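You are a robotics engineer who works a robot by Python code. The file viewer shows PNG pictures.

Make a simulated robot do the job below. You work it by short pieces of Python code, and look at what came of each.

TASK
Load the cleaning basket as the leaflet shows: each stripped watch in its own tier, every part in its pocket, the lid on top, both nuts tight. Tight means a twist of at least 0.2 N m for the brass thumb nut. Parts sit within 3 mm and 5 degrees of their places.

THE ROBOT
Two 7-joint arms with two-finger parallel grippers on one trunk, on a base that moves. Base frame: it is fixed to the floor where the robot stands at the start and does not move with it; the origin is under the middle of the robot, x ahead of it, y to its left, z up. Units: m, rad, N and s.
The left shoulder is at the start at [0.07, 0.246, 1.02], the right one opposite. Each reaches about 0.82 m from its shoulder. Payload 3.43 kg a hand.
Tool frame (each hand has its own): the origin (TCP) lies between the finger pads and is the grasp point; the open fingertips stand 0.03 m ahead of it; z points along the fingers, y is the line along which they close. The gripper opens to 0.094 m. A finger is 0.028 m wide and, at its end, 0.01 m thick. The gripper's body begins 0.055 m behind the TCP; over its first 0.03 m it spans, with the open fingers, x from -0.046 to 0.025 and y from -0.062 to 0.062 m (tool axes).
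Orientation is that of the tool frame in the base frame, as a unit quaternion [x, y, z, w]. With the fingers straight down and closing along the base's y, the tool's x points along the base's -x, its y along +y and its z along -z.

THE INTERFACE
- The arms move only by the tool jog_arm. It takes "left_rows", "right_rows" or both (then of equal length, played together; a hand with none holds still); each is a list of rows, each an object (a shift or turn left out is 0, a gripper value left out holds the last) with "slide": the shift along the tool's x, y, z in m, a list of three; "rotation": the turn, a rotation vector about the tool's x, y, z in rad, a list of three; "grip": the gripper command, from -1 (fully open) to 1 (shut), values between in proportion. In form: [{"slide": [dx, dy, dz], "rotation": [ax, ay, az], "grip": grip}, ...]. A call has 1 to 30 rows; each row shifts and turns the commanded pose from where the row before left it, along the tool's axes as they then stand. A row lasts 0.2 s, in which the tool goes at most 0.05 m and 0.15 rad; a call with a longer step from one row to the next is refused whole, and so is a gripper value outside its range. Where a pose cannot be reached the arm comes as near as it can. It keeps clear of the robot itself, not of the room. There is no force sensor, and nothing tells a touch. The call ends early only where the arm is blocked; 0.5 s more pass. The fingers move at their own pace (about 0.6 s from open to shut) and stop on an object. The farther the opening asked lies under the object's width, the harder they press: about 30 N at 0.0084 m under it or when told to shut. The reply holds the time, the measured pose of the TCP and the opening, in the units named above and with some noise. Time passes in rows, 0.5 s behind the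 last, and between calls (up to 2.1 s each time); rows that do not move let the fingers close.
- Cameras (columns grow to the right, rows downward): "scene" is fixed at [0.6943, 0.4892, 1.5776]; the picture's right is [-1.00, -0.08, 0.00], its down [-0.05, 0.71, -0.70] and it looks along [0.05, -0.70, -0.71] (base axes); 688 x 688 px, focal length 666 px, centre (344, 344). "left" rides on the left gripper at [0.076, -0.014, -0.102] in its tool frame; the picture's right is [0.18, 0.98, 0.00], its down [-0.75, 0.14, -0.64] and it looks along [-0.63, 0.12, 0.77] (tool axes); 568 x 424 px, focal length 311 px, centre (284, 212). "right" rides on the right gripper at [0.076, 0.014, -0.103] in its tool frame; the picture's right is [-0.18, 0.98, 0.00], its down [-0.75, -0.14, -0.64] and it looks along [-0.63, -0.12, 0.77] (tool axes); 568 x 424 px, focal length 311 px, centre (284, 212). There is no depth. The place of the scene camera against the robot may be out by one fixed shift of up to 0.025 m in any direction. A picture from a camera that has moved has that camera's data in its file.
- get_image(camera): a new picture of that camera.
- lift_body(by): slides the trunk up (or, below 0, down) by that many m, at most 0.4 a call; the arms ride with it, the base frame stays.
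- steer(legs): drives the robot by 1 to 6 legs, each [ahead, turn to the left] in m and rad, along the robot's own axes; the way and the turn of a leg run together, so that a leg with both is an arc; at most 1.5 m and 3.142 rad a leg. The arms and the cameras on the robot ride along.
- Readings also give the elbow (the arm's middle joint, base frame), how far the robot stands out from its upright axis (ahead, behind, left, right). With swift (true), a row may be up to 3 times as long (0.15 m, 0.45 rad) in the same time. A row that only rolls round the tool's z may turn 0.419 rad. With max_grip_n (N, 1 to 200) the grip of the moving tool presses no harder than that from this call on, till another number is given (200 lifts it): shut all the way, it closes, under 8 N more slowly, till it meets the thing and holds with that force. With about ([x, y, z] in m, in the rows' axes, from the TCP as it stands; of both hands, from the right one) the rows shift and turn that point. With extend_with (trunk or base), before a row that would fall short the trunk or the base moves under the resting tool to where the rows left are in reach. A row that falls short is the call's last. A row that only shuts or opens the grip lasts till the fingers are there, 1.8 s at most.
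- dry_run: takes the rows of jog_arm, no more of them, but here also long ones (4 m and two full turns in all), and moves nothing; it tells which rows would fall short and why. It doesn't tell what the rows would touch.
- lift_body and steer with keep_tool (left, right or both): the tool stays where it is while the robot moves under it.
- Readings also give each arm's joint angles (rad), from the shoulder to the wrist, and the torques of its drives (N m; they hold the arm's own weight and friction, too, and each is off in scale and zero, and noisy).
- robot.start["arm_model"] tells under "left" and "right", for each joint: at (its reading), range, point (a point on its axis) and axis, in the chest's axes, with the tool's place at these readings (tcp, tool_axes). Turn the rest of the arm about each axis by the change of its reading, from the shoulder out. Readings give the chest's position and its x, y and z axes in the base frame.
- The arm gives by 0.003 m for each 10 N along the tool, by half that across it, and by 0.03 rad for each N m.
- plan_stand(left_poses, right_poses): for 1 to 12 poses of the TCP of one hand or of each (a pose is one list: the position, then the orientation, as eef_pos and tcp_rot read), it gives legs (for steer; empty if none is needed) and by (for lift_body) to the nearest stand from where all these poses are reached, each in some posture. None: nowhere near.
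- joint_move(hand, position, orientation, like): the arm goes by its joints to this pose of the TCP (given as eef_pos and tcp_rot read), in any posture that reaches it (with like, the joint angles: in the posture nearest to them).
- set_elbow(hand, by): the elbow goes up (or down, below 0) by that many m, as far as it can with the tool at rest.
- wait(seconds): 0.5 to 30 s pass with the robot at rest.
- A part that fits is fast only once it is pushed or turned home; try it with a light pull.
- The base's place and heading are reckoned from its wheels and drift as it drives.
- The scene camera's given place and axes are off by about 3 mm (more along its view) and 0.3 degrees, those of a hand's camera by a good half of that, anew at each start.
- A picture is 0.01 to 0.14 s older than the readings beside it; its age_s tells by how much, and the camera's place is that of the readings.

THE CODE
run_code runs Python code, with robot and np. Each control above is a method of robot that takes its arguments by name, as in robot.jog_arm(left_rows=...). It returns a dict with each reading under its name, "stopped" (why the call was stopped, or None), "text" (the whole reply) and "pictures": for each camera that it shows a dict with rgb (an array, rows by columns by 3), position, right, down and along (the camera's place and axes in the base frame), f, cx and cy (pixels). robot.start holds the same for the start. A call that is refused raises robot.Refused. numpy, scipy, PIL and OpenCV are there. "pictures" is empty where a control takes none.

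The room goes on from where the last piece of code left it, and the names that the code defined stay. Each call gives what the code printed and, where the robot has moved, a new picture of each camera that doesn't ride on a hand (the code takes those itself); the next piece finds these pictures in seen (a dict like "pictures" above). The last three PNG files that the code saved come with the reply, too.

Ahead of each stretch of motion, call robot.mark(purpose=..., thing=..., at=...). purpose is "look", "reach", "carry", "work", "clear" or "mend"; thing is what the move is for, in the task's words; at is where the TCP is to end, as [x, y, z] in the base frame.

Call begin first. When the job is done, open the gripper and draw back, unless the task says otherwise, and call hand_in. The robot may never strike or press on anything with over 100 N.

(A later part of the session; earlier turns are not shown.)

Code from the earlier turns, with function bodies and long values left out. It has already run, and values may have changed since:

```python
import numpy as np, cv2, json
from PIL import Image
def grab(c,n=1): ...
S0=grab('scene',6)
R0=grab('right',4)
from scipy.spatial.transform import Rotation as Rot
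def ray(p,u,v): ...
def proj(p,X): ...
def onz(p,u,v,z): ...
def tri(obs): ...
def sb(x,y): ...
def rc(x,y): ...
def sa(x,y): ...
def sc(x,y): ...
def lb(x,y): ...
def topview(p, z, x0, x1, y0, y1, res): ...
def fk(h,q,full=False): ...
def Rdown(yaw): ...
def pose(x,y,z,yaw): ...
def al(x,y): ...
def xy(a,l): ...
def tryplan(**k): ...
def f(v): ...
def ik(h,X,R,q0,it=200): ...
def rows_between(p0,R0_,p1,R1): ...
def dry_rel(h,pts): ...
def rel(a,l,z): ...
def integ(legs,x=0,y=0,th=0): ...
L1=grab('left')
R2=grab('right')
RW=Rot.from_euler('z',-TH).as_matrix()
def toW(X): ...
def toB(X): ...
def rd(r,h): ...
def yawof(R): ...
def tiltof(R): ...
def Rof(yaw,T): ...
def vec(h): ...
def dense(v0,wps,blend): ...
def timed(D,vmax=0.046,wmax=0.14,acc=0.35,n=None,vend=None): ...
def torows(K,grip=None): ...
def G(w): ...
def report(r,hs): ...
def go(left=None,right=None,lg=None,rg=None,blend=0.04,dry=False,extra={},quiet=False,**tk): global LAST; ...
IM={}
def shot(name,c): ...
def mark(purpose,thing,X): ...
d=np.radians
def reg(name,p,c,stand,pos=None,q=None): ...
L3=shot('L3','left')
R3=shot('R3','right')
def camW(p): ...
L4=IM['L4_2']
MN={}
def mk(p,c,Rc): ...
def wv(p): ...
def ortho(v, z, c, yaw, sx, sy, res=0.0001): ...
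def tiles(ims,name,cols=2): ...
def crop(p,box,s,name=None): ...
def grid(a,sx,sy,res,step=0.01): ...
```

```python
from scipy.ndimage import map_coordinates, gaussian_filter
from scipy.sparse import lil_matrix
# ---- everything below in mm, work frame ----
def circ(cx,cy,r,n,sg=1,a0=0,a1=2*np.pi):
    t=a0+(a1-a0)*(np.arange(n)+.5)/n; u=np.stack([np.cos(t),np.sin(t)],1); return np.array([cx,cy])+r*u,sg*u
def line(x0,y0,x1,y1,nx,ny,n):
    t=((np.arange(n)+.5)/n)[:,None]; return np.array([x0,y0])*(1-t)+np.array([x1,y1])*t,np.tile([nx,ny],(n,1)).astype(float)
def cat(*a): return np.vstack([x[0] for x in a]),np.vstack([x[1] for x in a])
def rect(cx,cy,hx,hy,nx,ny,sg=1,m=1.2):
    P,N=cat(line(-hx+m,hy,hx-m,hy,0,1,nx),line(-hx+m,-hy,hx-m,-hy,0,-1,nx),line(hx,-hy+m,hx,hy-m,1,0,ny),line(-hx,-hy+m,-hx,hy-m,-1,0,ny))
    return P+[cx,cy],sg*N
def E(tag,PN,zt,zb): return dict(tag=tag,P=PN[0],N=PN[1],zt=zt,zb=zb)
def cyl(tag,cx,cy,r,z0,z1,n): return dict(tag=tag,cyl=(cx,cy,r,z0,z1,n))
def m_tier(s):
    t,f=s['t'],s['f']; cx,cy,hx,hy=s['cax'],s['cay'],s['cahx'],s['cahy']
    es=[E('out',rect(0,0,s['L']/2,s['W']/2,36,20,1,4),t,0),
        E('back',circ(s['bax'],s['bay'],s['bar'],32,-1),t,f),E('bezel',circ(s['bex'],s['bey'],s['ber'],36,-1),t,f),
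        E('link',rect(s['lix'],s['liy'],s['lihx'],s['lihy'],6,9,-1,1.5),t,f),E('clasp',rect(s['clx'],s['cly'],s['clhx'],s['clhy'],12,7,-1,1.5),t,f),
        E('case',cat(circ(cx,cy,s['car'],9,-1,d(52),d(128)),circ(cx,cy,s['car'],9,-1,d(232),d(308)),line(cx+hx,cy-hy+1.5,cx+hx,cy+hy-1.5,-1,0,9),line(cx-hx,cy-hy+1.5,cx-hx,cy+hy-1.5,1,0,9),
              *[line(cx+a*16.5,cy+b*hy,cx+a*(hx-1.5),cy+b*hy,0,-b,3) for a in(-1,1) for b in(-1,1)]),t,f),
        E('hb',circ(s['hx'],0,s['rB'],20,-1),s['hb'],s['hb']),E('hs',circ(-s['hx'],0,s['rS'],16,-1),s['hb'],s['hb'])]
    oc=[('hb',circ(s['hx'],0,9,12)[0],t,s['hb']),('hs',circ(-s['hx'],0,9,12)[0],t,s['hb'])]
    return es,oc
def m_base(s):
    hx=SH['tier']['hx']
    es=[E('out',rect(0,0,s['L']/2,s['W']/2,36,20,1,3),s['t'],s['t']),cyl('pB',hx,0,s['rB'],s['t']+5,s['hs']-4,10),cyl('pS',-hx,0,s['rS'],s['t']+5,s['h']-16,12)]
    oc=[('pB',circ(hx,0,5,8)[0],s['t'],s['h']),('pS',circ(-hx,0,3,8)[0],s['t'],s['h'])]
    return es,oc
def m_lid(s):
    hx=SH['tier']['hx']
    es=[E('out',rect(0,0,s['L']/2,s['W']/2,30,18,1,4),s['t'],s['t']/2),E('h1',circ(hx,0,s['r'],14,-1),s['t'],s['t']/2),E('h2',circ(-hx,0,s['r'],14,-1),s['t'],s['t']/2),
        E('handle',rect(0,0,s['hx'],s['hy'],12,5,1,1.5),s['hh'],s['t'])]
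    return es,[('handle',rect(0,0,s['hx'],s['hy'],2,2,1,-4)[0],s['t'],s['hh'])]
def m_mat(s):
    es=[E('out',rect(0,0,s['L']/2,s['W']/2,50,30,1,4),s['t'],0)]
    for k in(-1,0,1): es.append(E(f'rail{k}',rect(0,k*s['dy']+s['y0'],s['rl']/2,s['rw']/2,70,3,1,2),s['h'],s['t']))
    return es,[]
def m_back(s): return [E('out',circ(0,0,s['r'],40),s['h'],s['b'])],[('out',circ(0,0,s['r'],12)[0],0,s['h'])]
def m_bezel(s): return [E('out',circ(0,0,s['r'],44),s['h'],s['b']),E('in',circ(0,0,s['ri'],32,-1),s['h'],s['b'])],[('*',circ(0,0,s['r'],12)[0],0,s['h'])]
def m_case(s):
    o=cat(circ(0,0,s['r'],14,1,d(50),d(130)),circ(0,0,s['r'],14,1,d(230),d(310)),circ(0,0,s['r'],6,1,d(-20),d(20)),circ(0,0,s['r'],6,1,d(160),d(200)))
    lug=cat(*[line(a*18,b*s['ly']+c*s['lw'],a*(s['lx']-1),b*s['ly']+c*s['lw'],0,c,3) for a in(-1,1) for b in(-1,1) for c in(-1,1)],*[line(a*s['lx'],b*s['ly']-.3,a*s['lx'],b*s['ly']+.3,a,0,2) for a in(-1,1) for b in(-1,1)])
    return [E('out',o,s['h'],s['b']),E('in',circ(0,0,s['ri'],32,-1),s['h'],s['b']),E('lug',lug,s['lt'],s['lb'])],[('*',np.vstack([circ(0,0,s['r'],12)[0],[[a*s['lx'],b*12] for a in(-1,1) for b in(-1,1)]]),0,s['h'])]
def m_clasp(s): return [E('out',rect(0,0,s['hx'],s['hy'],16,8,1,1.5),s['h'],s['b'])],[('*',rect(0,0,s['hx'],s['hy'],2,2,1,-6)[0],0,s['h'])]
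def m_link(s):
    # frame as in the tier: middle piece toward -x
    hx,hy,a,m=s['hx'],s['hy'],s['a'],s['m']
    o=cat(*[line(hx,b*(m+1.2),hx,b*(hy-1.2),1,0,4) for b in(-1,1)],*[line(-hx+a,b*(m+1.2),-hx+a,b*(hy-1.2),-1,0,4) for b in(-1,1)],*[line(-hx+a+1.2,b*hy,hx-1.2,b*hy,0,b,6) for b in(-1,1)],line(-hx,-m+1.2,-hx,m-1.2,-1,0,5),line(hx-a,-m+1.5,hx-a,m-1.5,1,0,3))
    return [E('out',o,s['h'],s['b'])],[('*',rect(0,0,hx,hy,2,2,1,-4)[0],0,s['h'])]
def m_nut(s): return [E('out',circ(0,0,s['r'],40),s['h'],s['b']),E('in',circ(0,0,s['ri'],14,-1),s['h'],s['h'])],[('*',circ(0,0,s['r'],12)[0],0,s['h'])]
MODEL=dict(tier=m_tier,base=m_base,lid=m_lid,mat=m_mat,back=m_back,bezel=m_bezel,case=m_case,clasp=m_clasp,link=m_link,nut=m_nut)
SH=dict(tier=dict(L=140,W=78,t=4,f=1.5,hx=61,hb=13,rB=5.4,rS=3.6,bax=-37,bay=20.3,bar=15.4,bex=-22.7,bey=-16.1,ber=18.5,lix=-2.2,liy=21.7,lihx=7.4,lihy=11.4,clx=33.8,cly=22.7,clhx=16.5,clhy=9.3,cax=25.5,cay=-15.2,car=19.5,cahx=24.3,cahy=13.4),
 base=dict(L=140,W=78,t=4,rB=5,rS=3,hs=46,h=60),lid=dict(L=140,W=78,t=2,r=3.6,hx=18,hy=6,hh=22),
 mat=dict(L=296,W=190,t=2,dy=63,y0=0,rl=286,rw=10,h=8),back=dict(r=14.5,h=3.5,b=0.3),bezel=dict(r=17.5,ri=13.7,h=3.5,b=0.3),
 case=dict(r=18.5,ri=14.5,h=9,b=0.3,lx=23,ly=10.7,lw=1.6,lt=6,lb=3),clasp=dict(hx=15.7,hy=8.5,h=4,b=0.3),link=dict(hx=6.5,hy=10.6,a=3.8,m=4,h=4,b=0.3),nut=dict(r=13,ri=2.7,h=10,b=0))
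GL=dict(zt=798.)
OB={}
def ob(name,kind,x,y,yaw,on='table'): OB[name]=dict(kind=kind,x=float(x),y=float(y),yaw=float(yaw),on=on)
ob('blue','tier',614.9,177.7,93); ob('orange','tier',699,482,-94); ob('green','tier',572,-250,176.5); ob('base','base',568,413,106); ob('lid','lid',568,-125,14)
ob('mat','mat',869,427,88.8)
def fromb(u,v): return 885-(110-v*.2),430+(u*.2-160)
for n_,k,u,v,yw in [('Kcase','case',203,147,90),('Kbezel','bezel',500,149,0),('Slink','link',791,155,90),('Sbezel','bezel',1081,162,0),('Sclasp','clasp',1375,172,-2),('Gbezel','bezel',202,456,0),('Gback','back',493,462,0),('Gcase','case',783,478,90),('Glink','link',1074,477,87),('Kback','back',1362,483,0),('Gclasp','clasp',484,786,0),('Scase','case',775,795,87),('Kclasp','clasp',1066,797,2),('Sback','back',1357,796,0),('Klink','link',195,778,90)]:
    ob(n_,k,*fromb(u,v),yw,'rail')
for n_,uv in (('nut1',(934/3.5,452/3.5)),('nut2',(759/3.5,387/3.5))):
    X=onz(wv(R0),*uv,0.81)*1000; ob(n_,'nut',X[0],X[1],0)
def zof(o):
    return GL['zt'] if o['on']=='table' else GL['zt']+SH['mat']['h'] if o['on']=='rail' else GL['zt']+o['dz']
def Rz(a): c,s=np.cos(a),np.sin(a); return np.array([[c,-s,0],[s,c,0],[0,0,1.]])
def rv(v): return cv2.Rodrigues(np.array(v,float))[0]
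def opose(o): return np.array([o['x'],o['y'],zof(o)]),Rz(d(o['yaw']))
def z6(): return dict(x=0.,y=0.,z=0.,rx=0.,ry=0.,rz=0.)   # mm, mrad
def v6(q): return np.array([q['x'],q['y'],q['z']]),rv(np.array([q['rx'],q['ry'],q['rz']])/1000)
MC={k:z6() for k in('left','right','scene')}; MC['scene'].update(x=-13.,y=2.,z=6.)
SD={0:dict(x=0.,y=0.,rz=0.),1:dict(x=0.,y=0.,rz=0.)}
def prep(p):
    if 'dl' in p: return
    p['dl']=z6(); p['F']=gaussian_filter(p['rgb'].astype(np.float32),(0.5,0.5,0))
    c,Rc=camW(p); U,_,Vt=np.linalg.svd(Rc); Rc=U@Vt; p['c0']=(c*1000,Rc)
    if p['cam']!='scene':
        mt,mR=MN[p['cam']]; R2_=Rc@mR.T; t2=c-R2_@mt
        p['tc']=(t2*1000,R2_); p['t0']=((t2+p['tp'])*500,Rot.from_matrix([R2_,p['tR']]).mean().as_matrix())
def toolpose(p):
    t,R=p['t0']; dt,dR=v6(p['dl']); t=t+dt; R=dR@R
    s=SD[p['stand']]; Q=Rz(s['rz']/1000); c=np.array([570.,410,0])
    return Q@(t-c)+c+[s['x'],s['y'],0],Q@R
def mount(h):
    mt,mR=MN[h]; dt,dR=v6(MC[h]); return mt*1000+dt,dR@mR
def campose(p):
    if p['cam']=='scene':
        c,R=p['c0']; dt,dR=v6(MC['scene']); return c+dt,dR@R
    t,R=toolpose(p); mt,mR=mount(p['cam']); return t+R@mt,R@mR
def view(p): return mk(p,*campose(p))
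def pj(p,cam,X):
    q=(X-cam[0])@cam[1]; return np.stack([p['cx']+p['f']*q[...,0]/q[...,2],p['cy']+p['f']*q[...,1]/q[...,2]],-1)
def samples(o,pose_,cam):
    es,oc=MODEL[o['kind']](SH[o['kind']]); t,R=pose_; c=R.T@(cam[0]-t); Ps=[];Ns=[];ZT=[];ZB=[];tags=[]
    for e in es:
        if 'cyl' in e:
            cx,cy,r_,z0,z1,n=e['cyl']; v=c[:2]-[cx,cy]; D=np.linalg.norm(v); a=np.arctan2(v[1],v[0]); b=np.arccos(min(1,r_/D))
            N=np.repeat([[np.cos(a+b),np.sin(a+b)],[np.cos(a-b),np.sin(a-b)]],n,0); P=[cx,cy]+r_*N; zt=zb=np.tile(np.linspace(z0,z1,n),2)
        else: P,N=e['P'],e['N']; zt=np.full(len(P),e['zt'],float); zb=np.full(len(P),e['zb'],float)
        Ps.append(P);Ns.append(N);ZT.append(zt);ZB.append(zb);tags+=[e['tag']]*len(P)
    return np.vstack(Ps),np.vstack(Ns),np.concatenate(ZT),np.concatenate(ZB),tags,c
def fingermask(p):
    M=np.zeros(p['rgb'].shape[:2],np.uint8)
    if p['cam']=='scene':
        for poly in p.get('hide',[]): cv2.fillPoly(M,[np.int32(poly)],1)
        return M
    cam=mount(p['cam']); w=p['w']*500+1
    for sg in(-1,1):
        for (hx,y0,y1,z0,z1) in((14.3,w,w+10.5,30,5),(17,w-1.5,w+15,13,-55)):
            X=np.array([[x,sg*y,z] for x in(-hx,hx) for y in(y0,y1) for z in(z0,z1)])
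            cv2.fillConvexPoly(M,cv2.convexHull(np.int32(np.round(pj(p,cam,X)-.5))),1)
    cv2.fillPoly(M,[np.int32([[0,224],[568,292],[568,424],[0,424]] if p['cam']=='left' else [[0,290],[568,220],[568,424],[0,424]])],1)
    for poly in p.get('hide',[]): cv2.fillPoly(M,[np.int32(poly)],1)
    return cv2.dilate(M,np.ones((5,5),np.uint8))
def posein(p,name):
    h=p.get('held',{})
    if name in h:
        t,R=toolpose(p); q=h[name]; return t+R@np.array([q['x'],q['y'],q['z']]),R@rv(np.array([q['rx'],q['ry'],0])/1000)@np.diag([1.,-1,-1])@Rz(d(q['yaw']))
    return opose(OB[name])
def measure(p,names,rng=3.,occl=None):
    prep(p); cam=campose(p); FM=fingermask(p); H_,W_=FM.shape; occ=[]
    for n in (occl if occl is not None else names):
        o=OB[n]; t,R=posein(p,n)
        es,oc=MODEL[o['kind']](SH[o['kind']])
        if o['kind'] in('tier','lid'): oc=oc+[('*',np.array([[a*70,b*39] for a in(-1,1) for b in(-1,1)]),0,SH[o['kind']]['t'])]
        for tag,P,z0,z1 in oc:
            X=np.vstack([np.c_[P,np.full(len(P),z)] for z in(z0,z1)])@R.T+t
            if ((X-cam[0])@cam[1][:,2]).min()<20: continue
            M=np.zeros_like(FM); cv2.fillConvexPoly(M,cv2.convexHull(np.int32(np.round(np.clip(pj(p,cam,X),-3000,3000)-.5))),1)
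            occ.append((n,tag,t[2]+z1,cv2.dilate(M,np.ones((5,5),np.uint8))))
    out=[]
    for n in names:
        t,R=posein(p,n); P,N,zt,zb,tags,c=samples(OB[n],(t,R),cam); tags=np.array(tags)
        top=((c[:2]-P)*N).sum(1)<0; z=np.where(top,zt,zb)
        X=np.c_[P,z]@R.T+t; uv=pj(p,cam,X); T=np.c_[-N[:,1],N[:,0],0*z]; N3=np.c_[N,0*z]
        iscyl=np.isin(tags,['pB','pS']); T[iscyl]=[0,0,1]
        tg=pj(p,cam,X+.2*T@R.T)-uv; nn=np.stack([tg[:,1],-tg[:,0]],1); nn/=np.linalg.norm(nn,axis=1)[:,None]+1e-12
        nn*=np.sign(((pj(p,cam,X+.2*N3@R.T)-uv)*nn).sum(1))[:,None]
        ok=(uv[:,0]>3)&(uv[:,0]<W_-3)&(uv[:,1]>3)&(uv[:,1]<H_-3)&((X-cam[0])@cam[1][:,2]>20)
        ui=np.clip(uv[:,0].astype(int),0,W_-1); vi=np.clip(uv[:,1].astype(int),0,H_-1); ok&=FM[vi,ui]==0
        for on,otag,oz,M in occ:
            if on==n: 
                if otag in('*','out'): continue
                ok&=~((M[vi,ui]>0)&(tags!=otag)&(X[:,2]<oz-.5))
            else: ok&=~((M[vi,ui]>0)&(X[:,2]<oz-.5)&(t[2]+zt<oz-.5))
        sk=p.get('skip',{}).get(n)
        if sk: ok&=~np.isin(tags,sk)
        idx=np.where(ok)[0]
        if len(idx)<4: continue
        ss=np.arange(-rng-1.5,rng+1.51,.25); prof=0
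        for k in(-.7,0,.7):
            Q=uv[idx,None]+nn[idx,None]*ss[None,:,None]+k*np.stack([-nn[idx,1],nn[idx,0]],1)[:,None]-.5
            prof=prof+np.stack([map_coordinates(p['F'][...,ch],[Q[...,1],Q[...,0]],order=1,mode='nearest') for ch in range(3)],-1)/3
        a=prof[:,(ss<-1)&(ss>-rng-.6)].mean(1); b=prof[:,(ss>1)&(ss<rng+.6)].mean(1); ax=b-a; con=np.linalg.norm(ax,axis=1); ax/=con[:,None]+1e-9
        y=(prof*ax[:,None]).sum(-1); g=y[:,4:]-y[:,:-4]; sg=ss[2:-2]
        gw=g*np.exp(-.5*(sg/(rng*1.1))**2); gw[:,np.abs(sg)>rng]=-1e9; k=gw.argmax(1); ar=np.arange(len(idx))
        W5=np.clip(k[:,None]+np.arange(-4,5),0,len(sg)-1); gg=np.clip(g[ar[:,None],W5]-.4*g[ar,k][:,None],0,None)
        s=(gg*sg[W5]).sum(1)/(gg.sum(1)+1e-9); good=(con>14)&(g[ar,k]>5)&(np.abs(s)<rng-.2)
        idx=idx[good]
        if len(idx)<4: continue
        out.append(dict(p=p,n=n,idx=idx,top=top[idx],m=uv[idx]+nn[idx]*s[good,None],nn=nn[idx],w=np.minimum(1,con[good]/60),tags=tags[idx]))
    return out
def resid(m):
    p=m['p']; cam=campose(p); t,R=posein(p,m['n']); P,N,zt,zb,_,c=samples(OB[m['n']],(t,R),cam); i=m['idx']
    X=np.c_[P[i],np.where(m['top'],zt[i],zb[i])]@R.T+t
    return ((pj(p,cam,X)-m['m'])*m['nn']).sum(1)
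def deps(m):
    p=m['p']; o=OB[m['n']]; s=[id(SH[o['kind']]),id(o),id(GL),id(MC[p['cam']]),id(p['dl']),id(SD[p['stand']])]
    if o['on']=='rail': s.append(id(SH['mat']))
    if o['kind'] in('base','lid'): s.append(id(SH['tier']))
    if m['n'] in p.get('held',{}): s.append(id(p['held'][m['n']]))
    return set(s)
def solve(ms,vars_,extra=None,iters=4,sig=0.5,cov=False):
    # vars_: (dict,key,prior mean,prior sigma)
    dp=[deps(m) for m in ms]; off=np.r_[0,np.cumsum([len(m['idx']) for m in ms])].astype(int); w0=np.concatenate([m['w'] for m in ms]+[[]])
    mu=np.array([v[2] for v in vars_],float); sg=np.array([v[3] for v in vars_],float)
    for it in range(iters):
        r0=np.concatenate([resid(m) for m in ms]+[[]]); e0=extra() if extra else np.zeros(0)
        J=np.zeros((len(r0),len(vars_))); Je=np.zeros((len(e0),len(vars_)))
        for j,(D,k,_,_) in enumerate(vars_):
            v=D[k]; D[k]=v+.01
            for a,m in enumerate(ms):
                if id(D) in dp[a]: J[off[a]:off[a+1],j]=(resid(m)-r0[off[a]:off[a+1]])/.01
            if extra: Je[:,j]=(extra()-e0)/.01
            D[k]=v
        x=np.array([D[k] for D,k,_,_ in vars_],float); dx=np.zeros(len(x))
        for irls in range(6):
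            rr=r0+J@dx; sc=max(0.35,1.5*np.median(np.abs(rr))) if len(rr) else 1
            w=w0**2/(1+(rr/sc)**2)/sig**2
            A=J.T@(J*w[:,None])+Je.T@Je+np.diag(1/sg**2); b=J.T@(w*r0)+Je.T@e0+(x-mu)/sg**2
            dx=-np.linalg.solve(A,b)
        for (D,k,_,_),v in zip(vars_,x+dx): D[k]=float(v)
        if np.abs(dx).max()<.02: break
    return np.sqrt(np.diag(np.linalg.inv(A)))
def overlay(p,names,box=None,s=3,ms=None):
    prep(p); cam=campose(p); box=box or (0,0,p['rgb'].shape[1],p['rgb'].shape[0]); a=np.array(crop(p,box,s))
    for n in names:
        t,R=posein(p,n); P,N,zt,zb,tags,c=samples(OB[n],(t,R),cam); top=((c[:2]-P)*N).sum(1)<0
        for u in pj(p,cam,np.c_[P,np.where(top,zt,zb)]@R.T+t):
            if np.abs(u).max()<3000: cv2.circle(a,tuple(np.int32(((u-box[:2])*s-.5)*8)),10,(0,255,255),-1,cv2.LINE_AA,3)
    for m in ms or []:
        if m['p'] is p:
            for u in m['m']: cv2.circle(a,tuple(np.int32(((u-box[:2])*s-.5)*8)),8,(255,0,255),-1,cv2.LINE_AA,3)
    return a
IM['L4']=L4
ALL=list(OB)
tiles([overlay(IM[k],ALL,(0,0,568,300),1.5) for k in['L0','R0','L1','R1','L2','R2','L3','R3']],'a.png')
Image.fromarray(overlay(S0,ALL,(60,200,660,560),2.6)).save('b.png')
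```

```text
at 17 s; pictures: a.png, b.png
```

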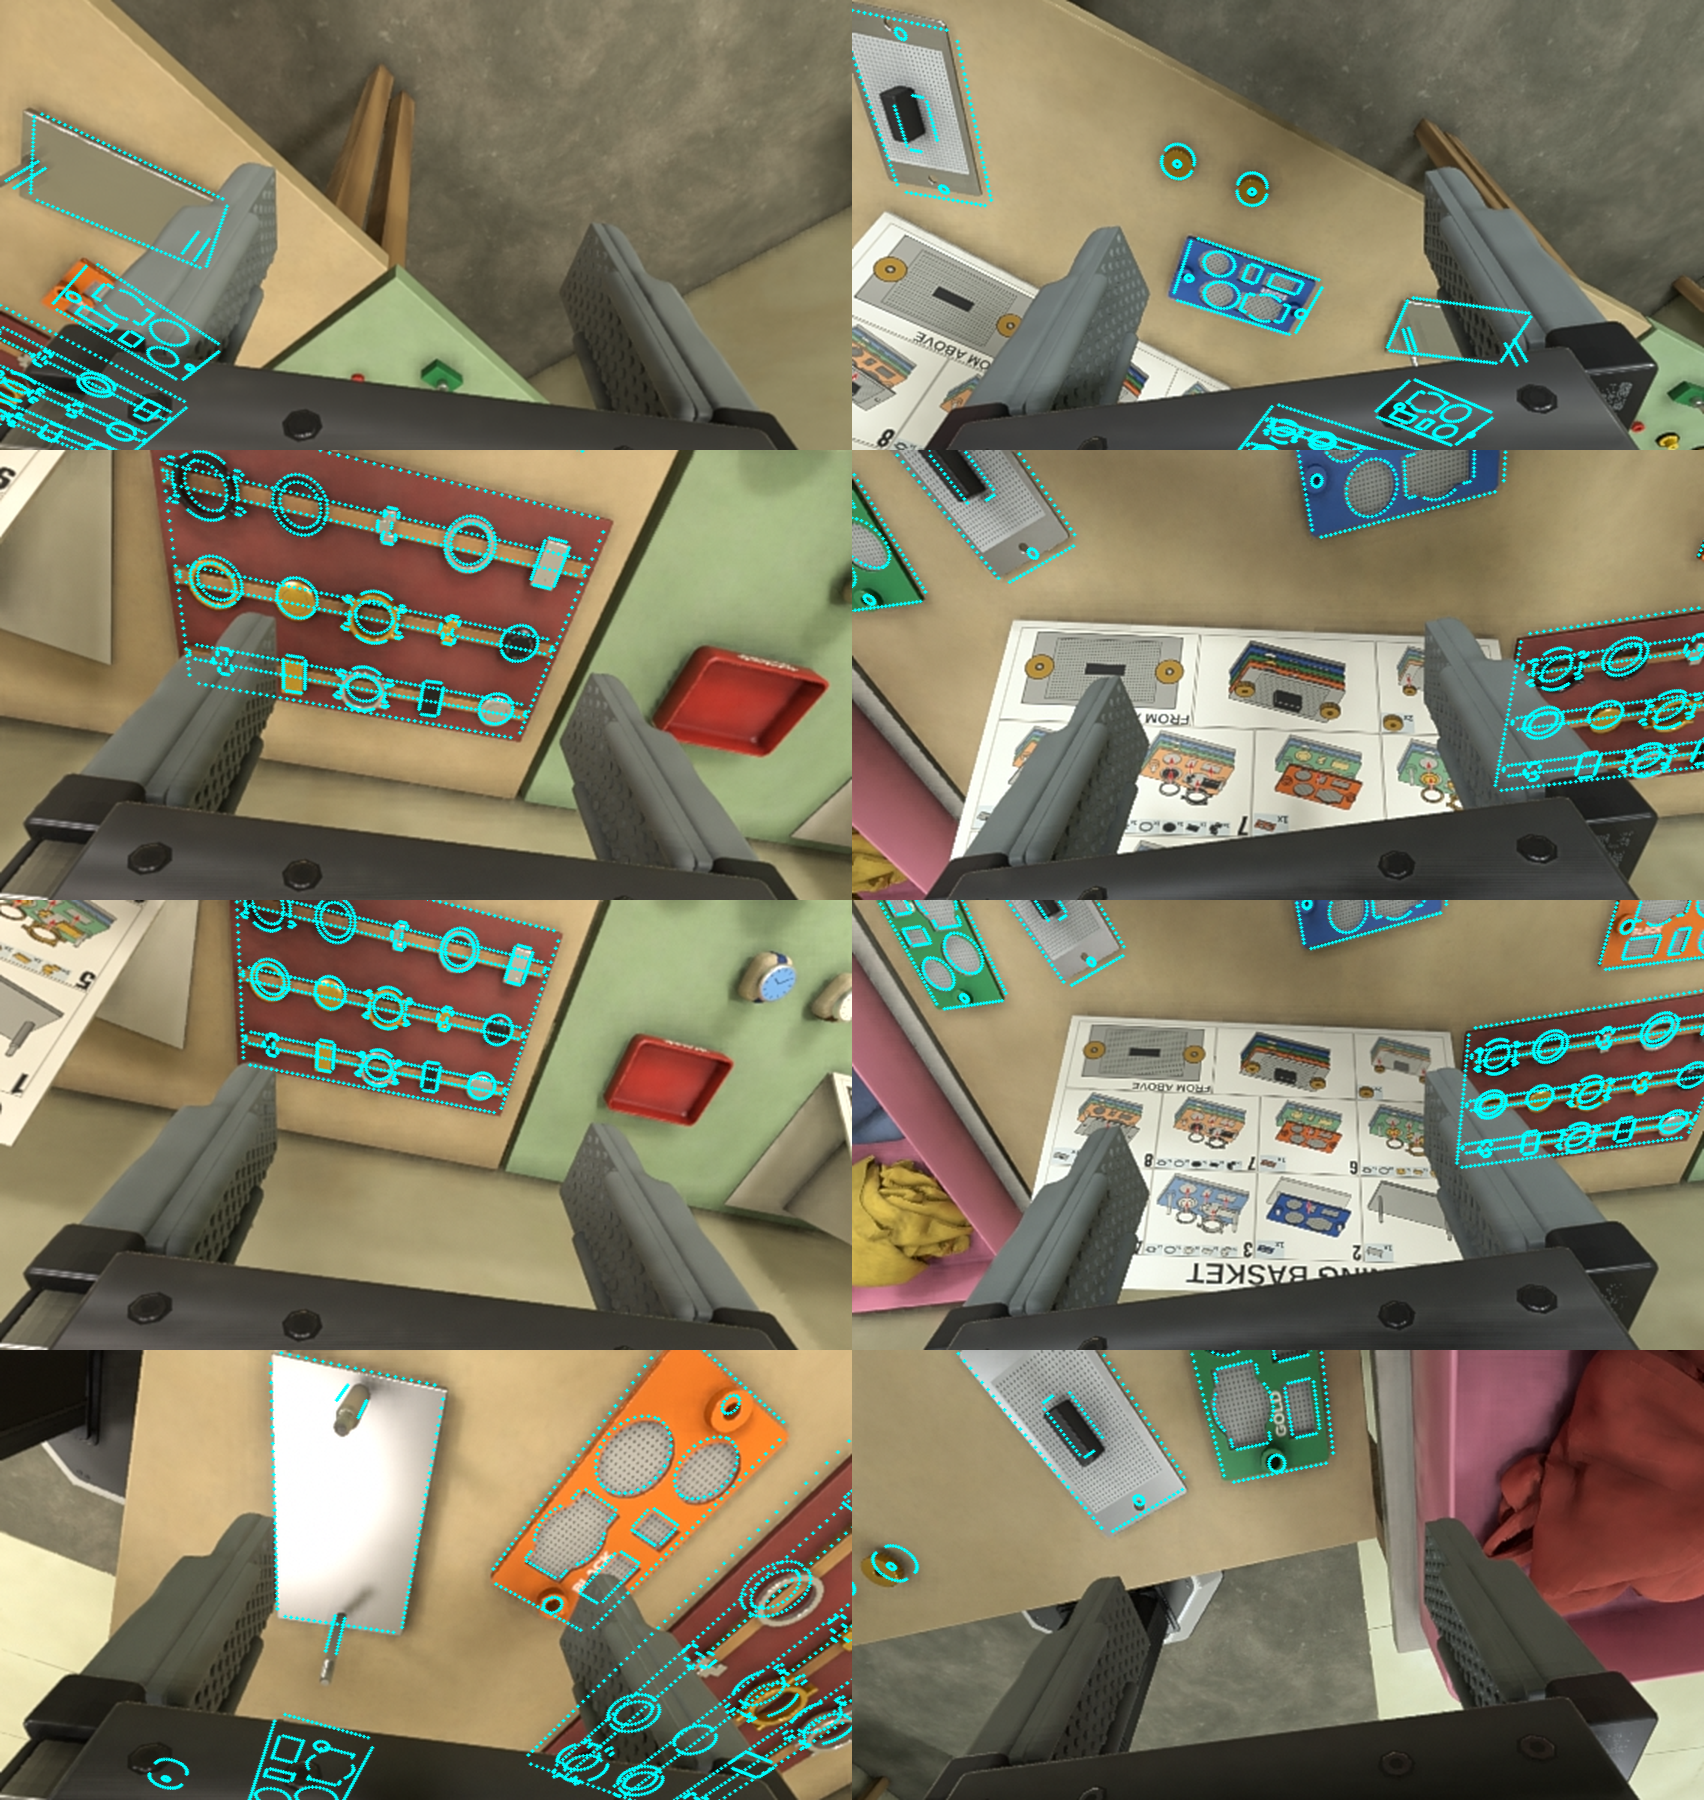

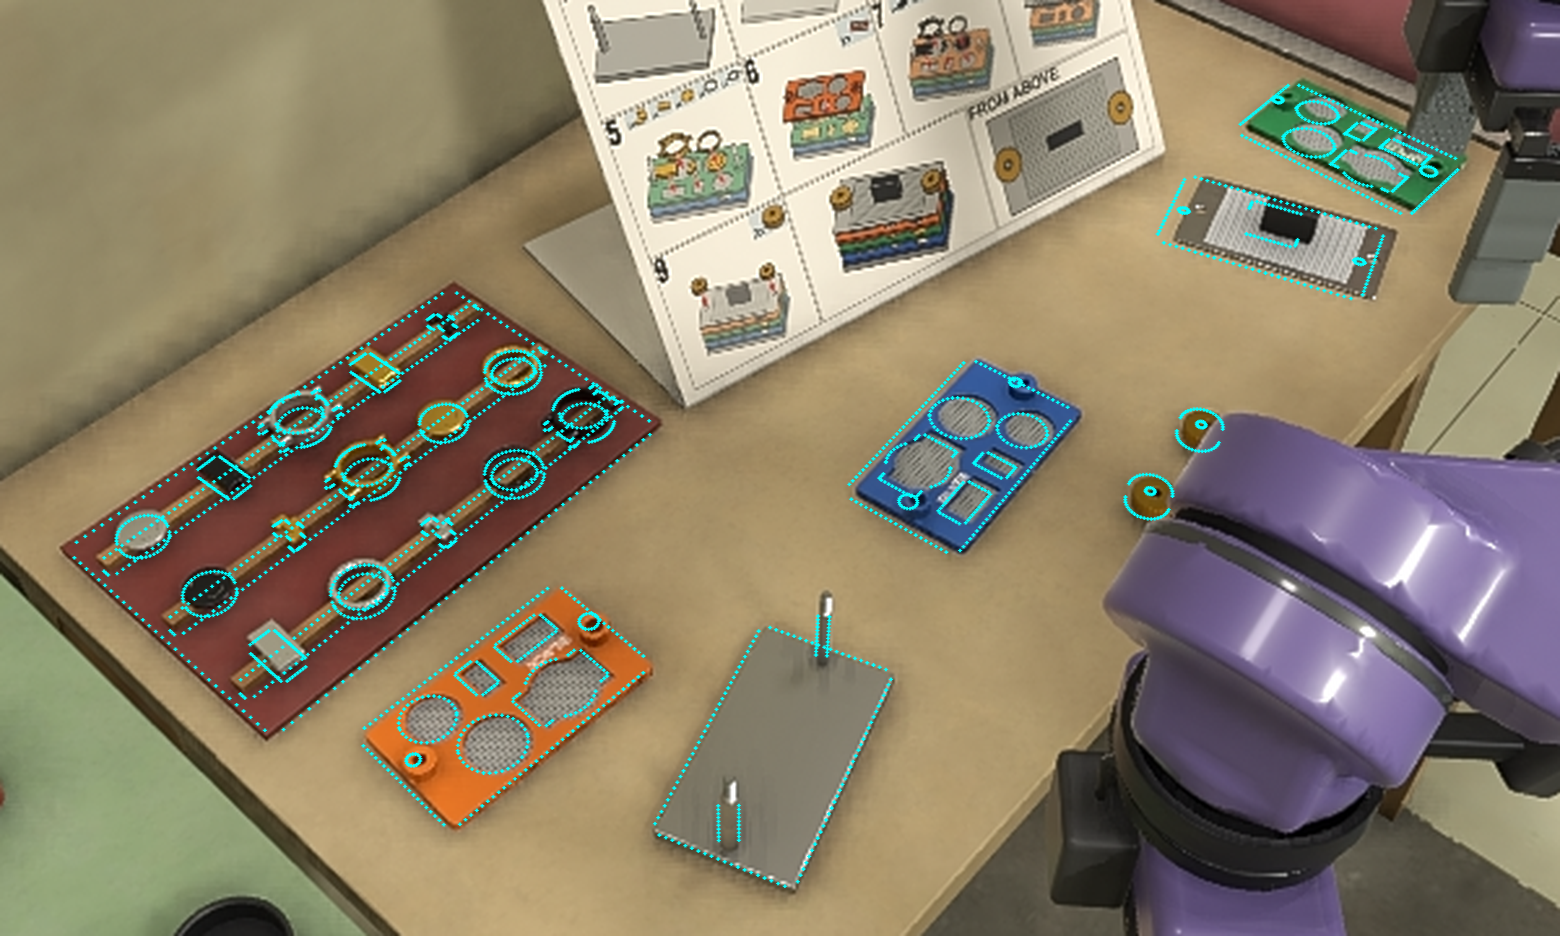

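```python
T_=SH['tier']; B_=SH['base']; Ld=SH['lid']; Mt=SH['mat']
def q_(t): return [k for k,v in IM.items() if v is t[0]][0],t[1],t[2]
bs=lambda sg:(lambda:[sg*T_['hx'],0,T_['hb']]); lh=lambda sg:(lambda:[sg*T_['hx'],0,Ld['t']/2]); bc=lambda a,b:(lambda:[a*B_['L']/2,b*B_['W']/2,B_['t']]); pt=lambda sg:(lambda:[sg*T_['hx'],0,B_['h']]); mc=lambda a,b:(lambda:[a*Mt['L']/2,b*Mt['W']/2,Mt['t']]); nt=lambda:[0,0,SH['nut']['h']]
PTS=[('blue',bs(-1),[q_(sb(1187,123)),q_(rc(775,645)),('L4',699/2.6,589/2.6),('R1',308.5,19.5)]),('blue',bs(1),[q_(sb(1003,325)),q_(rc(1030,725)),('L4',794/2.6,142/2.6)]),
('orange',bs(1),[q_(sb(443,545)),q_(lb(211,828)),('L3',320+294/6,1023/6)]),('orange',bs(-1),[q_(sb(141,776)),('L3',320+1008/6,246/6)]),
('green',bs(-1),[q_(sc(439,293)),('R1',8.5,100.5)]),('green',bs(1),[q_(sc(893,508)),('R3',730/2.6,192/2.6)]),
('lid',lh(1),[q_(sc(173,643)),q_(rc(188,418)),('R1',114.5,65.5)]),('lid',lh(-1),[q_(sc(702,797)),q_(rc(88,57)),('R3',498/2.6,270/2.6)]),
('base',bc(1,1),[('L3',181.3,2.3),q_(sb(791,995))]),('base',bc(1,-1),[('L3',170+769/6,163/6),q_(sb(549,899))]),('base',bc(-1,1),[('L3',170+92/6,1073/6),q_(sb(962,630)),q_(lb(84,220)),q_(rc(1295,698))]),('base',bc(-1,-1),[('L3',170+586/6,1142/6),q_(sb(742,547)),q_(lb(66,498)),q_(rc(1247,822))]),
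('base',pt(1),[('L3',170+346/6,318/6),q_(sb(678,805))]),('base',pt(-1),[('L3',170+280/6,1329/6),q_(sb(845,487))]),
('mat',mc(1,-1),[q_(sa(80,695)),('L1',95+1260/5,973/5)]),('mat',mc(-1,-1),[q_(sa(989,82))]),('mat',mc(-1,1),[q_(sa(1466,403)),('R1',443,125.5)]),('mat',mc(1,1),[q_(sa(555,1133)),('L1',95+1568/5,236/5)]),
('nut1',nt,[q_(sb(1414,313)),q_(rc(934,452))]),('nut2',nt,[q_(rc(759,387)),('R3',46/2.6,386/2.6)]),
('Sbezel',lambda:[0,0,3],[('L3',1367/2.6,432/2.6),('L1',95+1091/5,320/5),q_(sa(771,774))]),('Gcase',lambda:[0,0,9],[('L3',1345/2.6,617/2.6),('L1',95+768/5,566/5),q_(sa(783,497))]),('Sback',lambda:[0,0,3.5],[('L1',95+1176/5,874/5),q_(sa(268,650))]),('Gbezel',lambda:[0,0,3],[('L1',95+236/5,448/5),q_(sa(1117,273))])]
FG=dict(w=48.,hx=14.,x=0.,z=30.)
FOBS=dict(left=[(183.4,111.9),(184.6,166.2),(394.6,148.3),(372.7,195.0)],right=[(177.9,150.8),(198.8,196.0),(382.2,115.3),(381.3,168.5)])
def fres():
    o=[]
    for h in FOBS:
        w=FG['w']+(0.1 if h=='left' else -0.1)
        X=np.array([[FG['x']+x,y,FG['z']] for y in(-w,w) for x in(FG['hx'],-FG['hx'])]); o.append((pj(L4,mount(h),X)-FOBS[h]).ravel()/0.4)
    return np.concatenate(o)
def pres(sig=0.7):
    o=[]; cams={k:campose(IM[k]) for k in KS}
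    for n,f_,obs in PTS:
        t,R=opose(OB[n]); X=R@np.array(f_(),float)+t
        for k,u,v in obs: o.append((pj(IM[k],cams[k],X)-[u,v])/sig)
    return np.concatenate(o)
KS=['S0','L0','R0','L1','R1','L2','R2','L3','R3','L4']
for k in KS: prep(IM[k])
def V(D,keys,sig,zero=False): return [(D,k,0. if zero else D[k],sig) for k in keys]
def imvars(p,st_=0.6,sr=1.8): return V(p['dl'],'xyz',st_,True)+V(p['dl'],['rx','ry','rz'],sr,True)
def calvars():
    v=[]
    for h in('left','right'): v+=V(MC[h],'xyz',2.5,True)+V(MC[h],['rx','ry','rz'],3.,True)
    v+=V(MC['scene'],'xyz',20,True)+V(MC['scene'],['rx','ry','rz'],6,True)+V(SD[0],['x','y','rz'],15,True)+V(GL,['zt'],20)
    v+=[(FG,'w',47.5,1.5),(FG,'hx',14,.5),(FG,'x',0,.15)]
    for k in KS:
        if IM[k]['cam']!='scene': v+=imvars(IM[k])
    return v
vs=calvars()
for n in set(p[0] for p in PTS): vs+=V(OB[n],['x','y','yaw'],20)
vs+=V(T_,['hx','hb'],2)+V(B_,['L','W','h'],5)+V(Mt,['L','W'],10)+V(Mt,['h'],3)+V(SH['nut'],['h'],3)
sd=solve([],vs,lambda:np.r_[fres(),pres()],iters=6)
def show():
    f=lambda D:{k:round(v,2) if isinstance(v,float) else v for k,v in D.items()}
    for k in MC: print(k,f(MC[k]))
    print(f(SD[0]),f(GL),f(FG))
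    for k in SH: print(k,f(SH[k]))
show(); print(np.round(pres(1),1)); print(np.round(fres()*.4,2))
for k in KS: print(k,np.round(list(IM[k]['dl'].values()),1))
```

```text
left {'x': -2.92, 'y': -1.54, 'z': 2.61, 'rx': -2.47, 'ry': 0.92, 'rz': 0.53}
right {'x': 0.02, 'y': 1.8, 'z': -0.05, 'rx': 0.79, 'ry': 0.39, 'rz': -0.41}
scene {'x': -9.22, 'y': -4.58, 'z': -1.23, 'rx': 1.33, 'ry': -2.75, 'rz': 0.52}
{'x': -0.56, 'y': 4.58, 'rz': 6.84} {'zt': 802.18} {'w': 48.03, 'hx': 13.85, 'x': -0.01, 'z': 30.0}
tier {'L': 140, 'W': 78, 't': 4, 'f': 1.5, 'hx': 59.2, 'hb': 11.07, 'rB': 5.4, 'rS': 3.6, 'bax': -37, 'bay': 20.3, 'bar': 15.4, 'bex': -22.7, 'bey': -16.1, 'ber': 18.5, 'lix': -2.2, 'liy': 21.7, 'lihx': 7.4, 'lihy': 11.4, 'clx': 33.8, 'cly': 22.7, 'clhx': 16.5, 'clhy': 9.3, 'cax': 25.5, 'cay': -15.2, 'car': 19.5, 'cahx': 24.3, 'cahy': 13.4}
base {'L': 135.63, 'W': 75.51, 't': 4, 'rB': 5, 'rS': 3, 'hs': 46, 'h': 65.67}
lid {'L': 140, 'W': 78, 't': 2, 'r': 3.6, 'hx': 18, 'hy': 6, 'hh': 22}
mat {'L': 300.29, 'W': 189.65, 't': 2, 'dy': 63, 'y0': 0, 'rl': 286, 'rw': 10, 'h': 10.29}
back {'r': 14.5, 'h': 3.5, 'b': 0.3}
bezel {'r': 17.5, 'ri': 13.7, 'h': 3.5, 'b': 0.3}
case {'r': 18.5, 'ri': 14.5, 'h': 9, 'b': 0.3, 'lx': 23, 'ly': 10.7, 'lw': 1.6, 'lt': 6, 'lb': 3}
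clasp {'hx': 15.7, 'hy': 8.5, 'h': 4, 'b': 0.3}
link {'hx': 6.5, 'hy': 10.6, 'a': 3.8, 'm': 4, 'h': 4, 'b': 0.3}
nut {'r': 13, 'ri': 2.7, 'h': 12.01, 'b': 0}
[-0.3  0.1  0.4 -0.5  0.3 -0.2  0.1 -0.2 -0.2  0.1  0.7  0.8 -0.3  0.6  0.  -0.6  0.3  0.4 -0.4  0.3 -0.2 -0.4 -0.  -0.3 -0.1  0.1 -0.1  0.  -0.2  0.3  0.1
  0.  -0.2 -0.2  0.2  0.4 -0.3 -0.1  0.2 -0.2 -0.4 -0.3 -0.8  0.1  0.6  0.2 -0.1  0.8 -0.3  0.1 -0.2 -0.1  0.2 -0.9  0.4 -0.2 -0.5 -1.   0.   0.6 -0.2 -0.3
 -0.6 -0.   0.4  0.7 -1.4 -0.7 -0.2 -0.1  0.2  0.3  0.2  0.   0.3 -0.1 -0.2  0.1 -0.4 -0.4 -0.1 -0.2  0.7 -0.5  0.7  0.5  0.  -0.3  0.3 -0.   0.1 -0.2  0.1
  0.   0.2  0.2  0.3 -0.2 -0.2  0.2  0.1  0.3  0.   0.6  0.4  0.1 -0.2 -0.   0.5  0.4  0.  -0.  -0.  -0.1 -0.   0.2  0.2  0.3]
[-0.04 -0.26 -0.01  0.12 -0.12  0.    0.17  0.18  0.21  0.05 -0.08  0.28 -0.08  0.04 -0.03 -0.42]
S0 [0. 0. 0. 0. 0. 0.]
L0 [-0.2 -0.   0.  -0.2  0.2  0.3]
R0 [ 0.2  0.   0.1 -0.4 -0.3 -0.8]
L1 [ 0.1 -0.   0.  -0.2  0.  -0.1]
R1 [-0.1  0.3  0.4  1.  -0.  -0.1]
L2 [0. 0. 0. 0. 0. 0.]
R2 [0. 0. 0. 0. 0. 0.]
L3 [-0.1  0.4 -0.6  0.8 -0.7 -0.2]
R3 [ 0.1  0.2 -0.   0.1 -0.2 -0.1]
L4 [ 0.1 -0.8  0.1 -0.4 -0.1  0.2]
at 17 s; pictures: none, as the robot has not moved
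```

```python
for k in T_:
    if k not in('hx','hb','t','f'): T_[k]*=0.972
T_['t']=3.5; T_['f']=1.; Ld['L']=136.;Ld['W']=75.6
for k in('back','bezel','case','clasp','link'):
    for q in SH[k]:
        if q in('r','ri','lx','ly','hx','hy'): SH[k][q]*=0.972
Mt['dy']=62.; Mt['rl']=280.
PARTS=[n for n in OB if OB[n]['on']=='rail']
v0=wv(L1); 
for n,(u,v) in dict(Kcase=(203,147),Kbezel=(500,149),Slink=(791,155),Sbezel=(1081,162),Sclasp=(1375,172),Gbezel=(202,456),Gback=(493,462),Gcase=(783,480),Glink=(1074,477),Kback=(1362,483),Gclasp=(484,788),Scase=(775,798),Kclasp=(1066,797),Sback=(1357,796),Klink=(195,778)).items():
    uv=proj(v0,np.r_[np.array(fromb(u,v))/1000,0.812]); X=onz(view(L1),*uv,zof(OB[n])+SH[OB[n]['kind']]['h']*.7); OB[n]['x'],OB[n]['y']=X[:2]
X=onz(view(S0),*sa(962,178)[1:],zof(OB['Klink'])+3); OB['Klink']['x'],OB['Klink']['y']=X[:2]
S0['hide']=[[(486,430),(525,355),(688,355),(688,688),(460,688)],[(598,240),(600,60),(688,60),(688,320),(618,320),(625,262),(600,262)]]
VIS=dict(S0=ALL,L0=['base','orange'],R0=['blue','lid','nut1','nut2','base'],L1=['mat']+PARTS,L2=['mat']+PARTS,R1=['blue','lid','green','mat']+PARTS,R2=['blue','lid','green','orange','mat']+PARTS,L3=['base','orange','mat','Sbezel','Slink','Gcase','Scase'],R3=['lid','green','nut2'],L4=['blue'])
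import time
def fullvars():
    vs=calvars()
    for n in ALL: vs+=V(OB[n],['x','y'] if OB[n]['kind'] in('back','bezel','nut') else ['x','y','yaw'],5)
    for k in SH: vs+=V(SH[k],[q for q in SH[k] if q not in('b','hs')],1.5 if k!='mat' else 4)
    return vs
for rng in(4,3,2.2):
    t0=time.time(); ms=sum([measure(IM[k],VIS[k],rng) for k in KS],[])
    vs=fullvars(); sd=solve(ms,vs,lambda:np.r_[fres(),pres(1.)],iters=2,sig=0.8)
    print(rng,time.time()-t0,np.median(np.abs(np.concatenate([resid(m) for m in ms]))))
show()
for k in KS: print(k,np.round(list(IM[k]['dl'].values()),1))
for n in ALL: print(n,{k:round(v,1) for k,v in OB[n].items() if isinstance(v,float)})
Image.fromarray(overlay(L4,['blue'],(200,0,400,250),5,ms)).save('a.png'); Image.fromarray(overlay(L3,VIS['L3'],(170,0,568,280),4,ms)).save('b.png'); Image.fromarray(overlay(L1,VIS['L1'],(95,0,410,200),5,ms)).save('c.png')
```

```text
4 7.303461074829102 0.1751780677342172
3 6.29632568359375 0.15955028137993654
2.2 5.476465225219727 0.14446658547936037
left {'x': -2.55, 'y': -1.51, 'z': 2.43, 'rx': -2.23, 'ry': -0.63, 'rz': 1.13}
right {'x': 0.16, 'y': 1.99, 'z': -0.46, 'rx': 1.58, 'ry': 0.86, 'rz': -0.13}
scene {'x': -12.56, 'y': -5.78, 'z': -0.54, 'rx': 2.12, 'ry': -5.76, 'rz': 2.23}
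{'x': -0.47, 'y': 4.85, 'rz': 5.64} {'zt': 800.7} {'w': 48.15, 'hx': 13.88, 'x': -0.02, 'z': 30.0}
tier {'L': 136.13, 'W': 76.31, 't': 5.1, 'f': 2.48, 'hx': 59.1, 'hb': 13.71, 'rB': 4.81, 'rS': 3.26, 'bax': -36.07, 'bay': 19.63, 'bar': 14.97, 'bex': -22.07, 'bey': -16.04, 'ber': 17.95, 'lix': -1.93, 'liy': 21.22, 'lihx': 7.14, 'lihy': 11.13, 'clx': 33.18, 'cly': 21.31, 'clhx': 16.07, 'clhy': 9.98, 'cax': 25.09, 'cay': -14.85, 'car': 19.15, 'cahx': 23.54, 'cahy': 13.05}
base {'L': 135.72, 'W': 75.46, 't': 7.32, 'rB': 4.33, 'rS': 2.84, 'hs': 46, 'h': 68.03}
lid {'L': 135.45, 'W': 75.05, 't': 2.68, 'r': 3.92, 'hx': 17.4, 'hy': 5.35, 'hh': 26.47}
mat {'L': 300.0, 'W': 190.04, 't': 4.94, 'dy': 62.16, 'y0': -1.29, 'rl': 283.82, 'rw': 7.16, 'h': 12.61}
back {'r': 13.88, 'h': 2.32, 'b': 0.3}
bezel {'r': 16.77, 'ri': 13.51, 'h': 3.18, 'b': 0.3}
case {'r': 17.92, 'ri': 14.39, 'h': 8.63, 'b': 0.3, 'lx': 22.27, 'ly': 10.67, 'lw': 1.75, 'lt': 5.79, 'lb': 6.1}
clasp {'hx': 14.72, 'hy': 7.72, 'h': 5.39, 'b': 0.3}
link {'hx': 5.8, 'hy': 10.05, 'a': 3.46, 'm': 3.99, 'h': 3.02, 'b': 0.3}
nut {'r': 12.42, 'ri': 3.09, 'h': 14.09, 'b': 0}
S0 [0. 0. 0. 0. 0. 0.]
L0 [-0.  -0.   0.   0.1  0.1  0.2]
R0 [ 0.   0.   0.3 -1.2 -0.6 -0.2]
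L1 [ 0.5 -0.3 -0.  -0.7 -0.4 -0.8]
R1 [-0.   0.1  0.5  0.4  0.2 -0.8]
L2 [-0.3  0.1 -0.4  0.4  1.1 -0.3]
R2 [ 0.2  0.4  0.3  0.2 -0.3 -0.6]
L3 [-0.5  0.5 -0.4 -0.5 -0.9  0.1]
R3 [ 0.2  0.2 -0.3 -0.8 -0.2  0.6]
L4 [-0.  -0.9  0.1 -0.1  0.   0.4]
blue {'x': 613.3, 'y': 176.1, 'yaw': 92.7}
orange {'x': 696.9, 'y': 479.2, 'yaw': -95.0}
green {'x': 573.3, 'y': -249.9, 'yaw': 175.9}
base {'x': 568.1, 'y': 413.4, 'yaw': 105.7}
lid {'x': 563.7, 'y': -126.6, 'yaw': 13.8}
mat {'x': 870.3, 'y': 424.8, 'yaw': 88.6}
Kcase {'x': 805.5, 'y': 312.4, 'yaw': 88.5}
Kbezel {'x': 806.9, 'y': 369.3, 'yaw': 0.0}
Slink {'x': 808.4, 'y': 426.4, 'yaw': 90.6}
Sbezel {'x': 810.1, 'y': 483.5, 'yaw': 0.0}
Sclasp {'x': 811.6, 'y': 540.8, 'yaw': -3.9}
Gbezel {'x': 867.9, 'y': 310.2, 'yaw': 0.0}
Gback {'x': 869.3, 'y': 367.7, 'yaw': 0.0}
Gcase {'x': 870.5, 'y': 424.8, 'yaw': 89.1}
Glink {'x': 872.0, 'y': 482.0, 'yaw': 85.9}
Kback {'x': 873.3, 'y': 538.9, 'yaw': 0.0}
Gclasp {'x': 931.9, 'y': 365.8, 'yaw': -1.6}
Scase {'x': 932.5, 'y': 423.2, 'yaw': 85.8}
Kclasp {'x': 934.1, 'y': 480.3, 'yaw': 2.5}
Sback {'x': 935.6, 'y': 537.5, 'yaw': 0.0}
Klink {'x': 929.4, 'y': 309.4, 'yaw': 93.6}
nut1 {'x': 508.0, 'y': 143.1, 'yaw': 0.0}
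nut2 {'x': 512.6, 'y': 77.0, 'yaw': 0.0}
at 17 s; pictures: a.png, b.png, c.png
```

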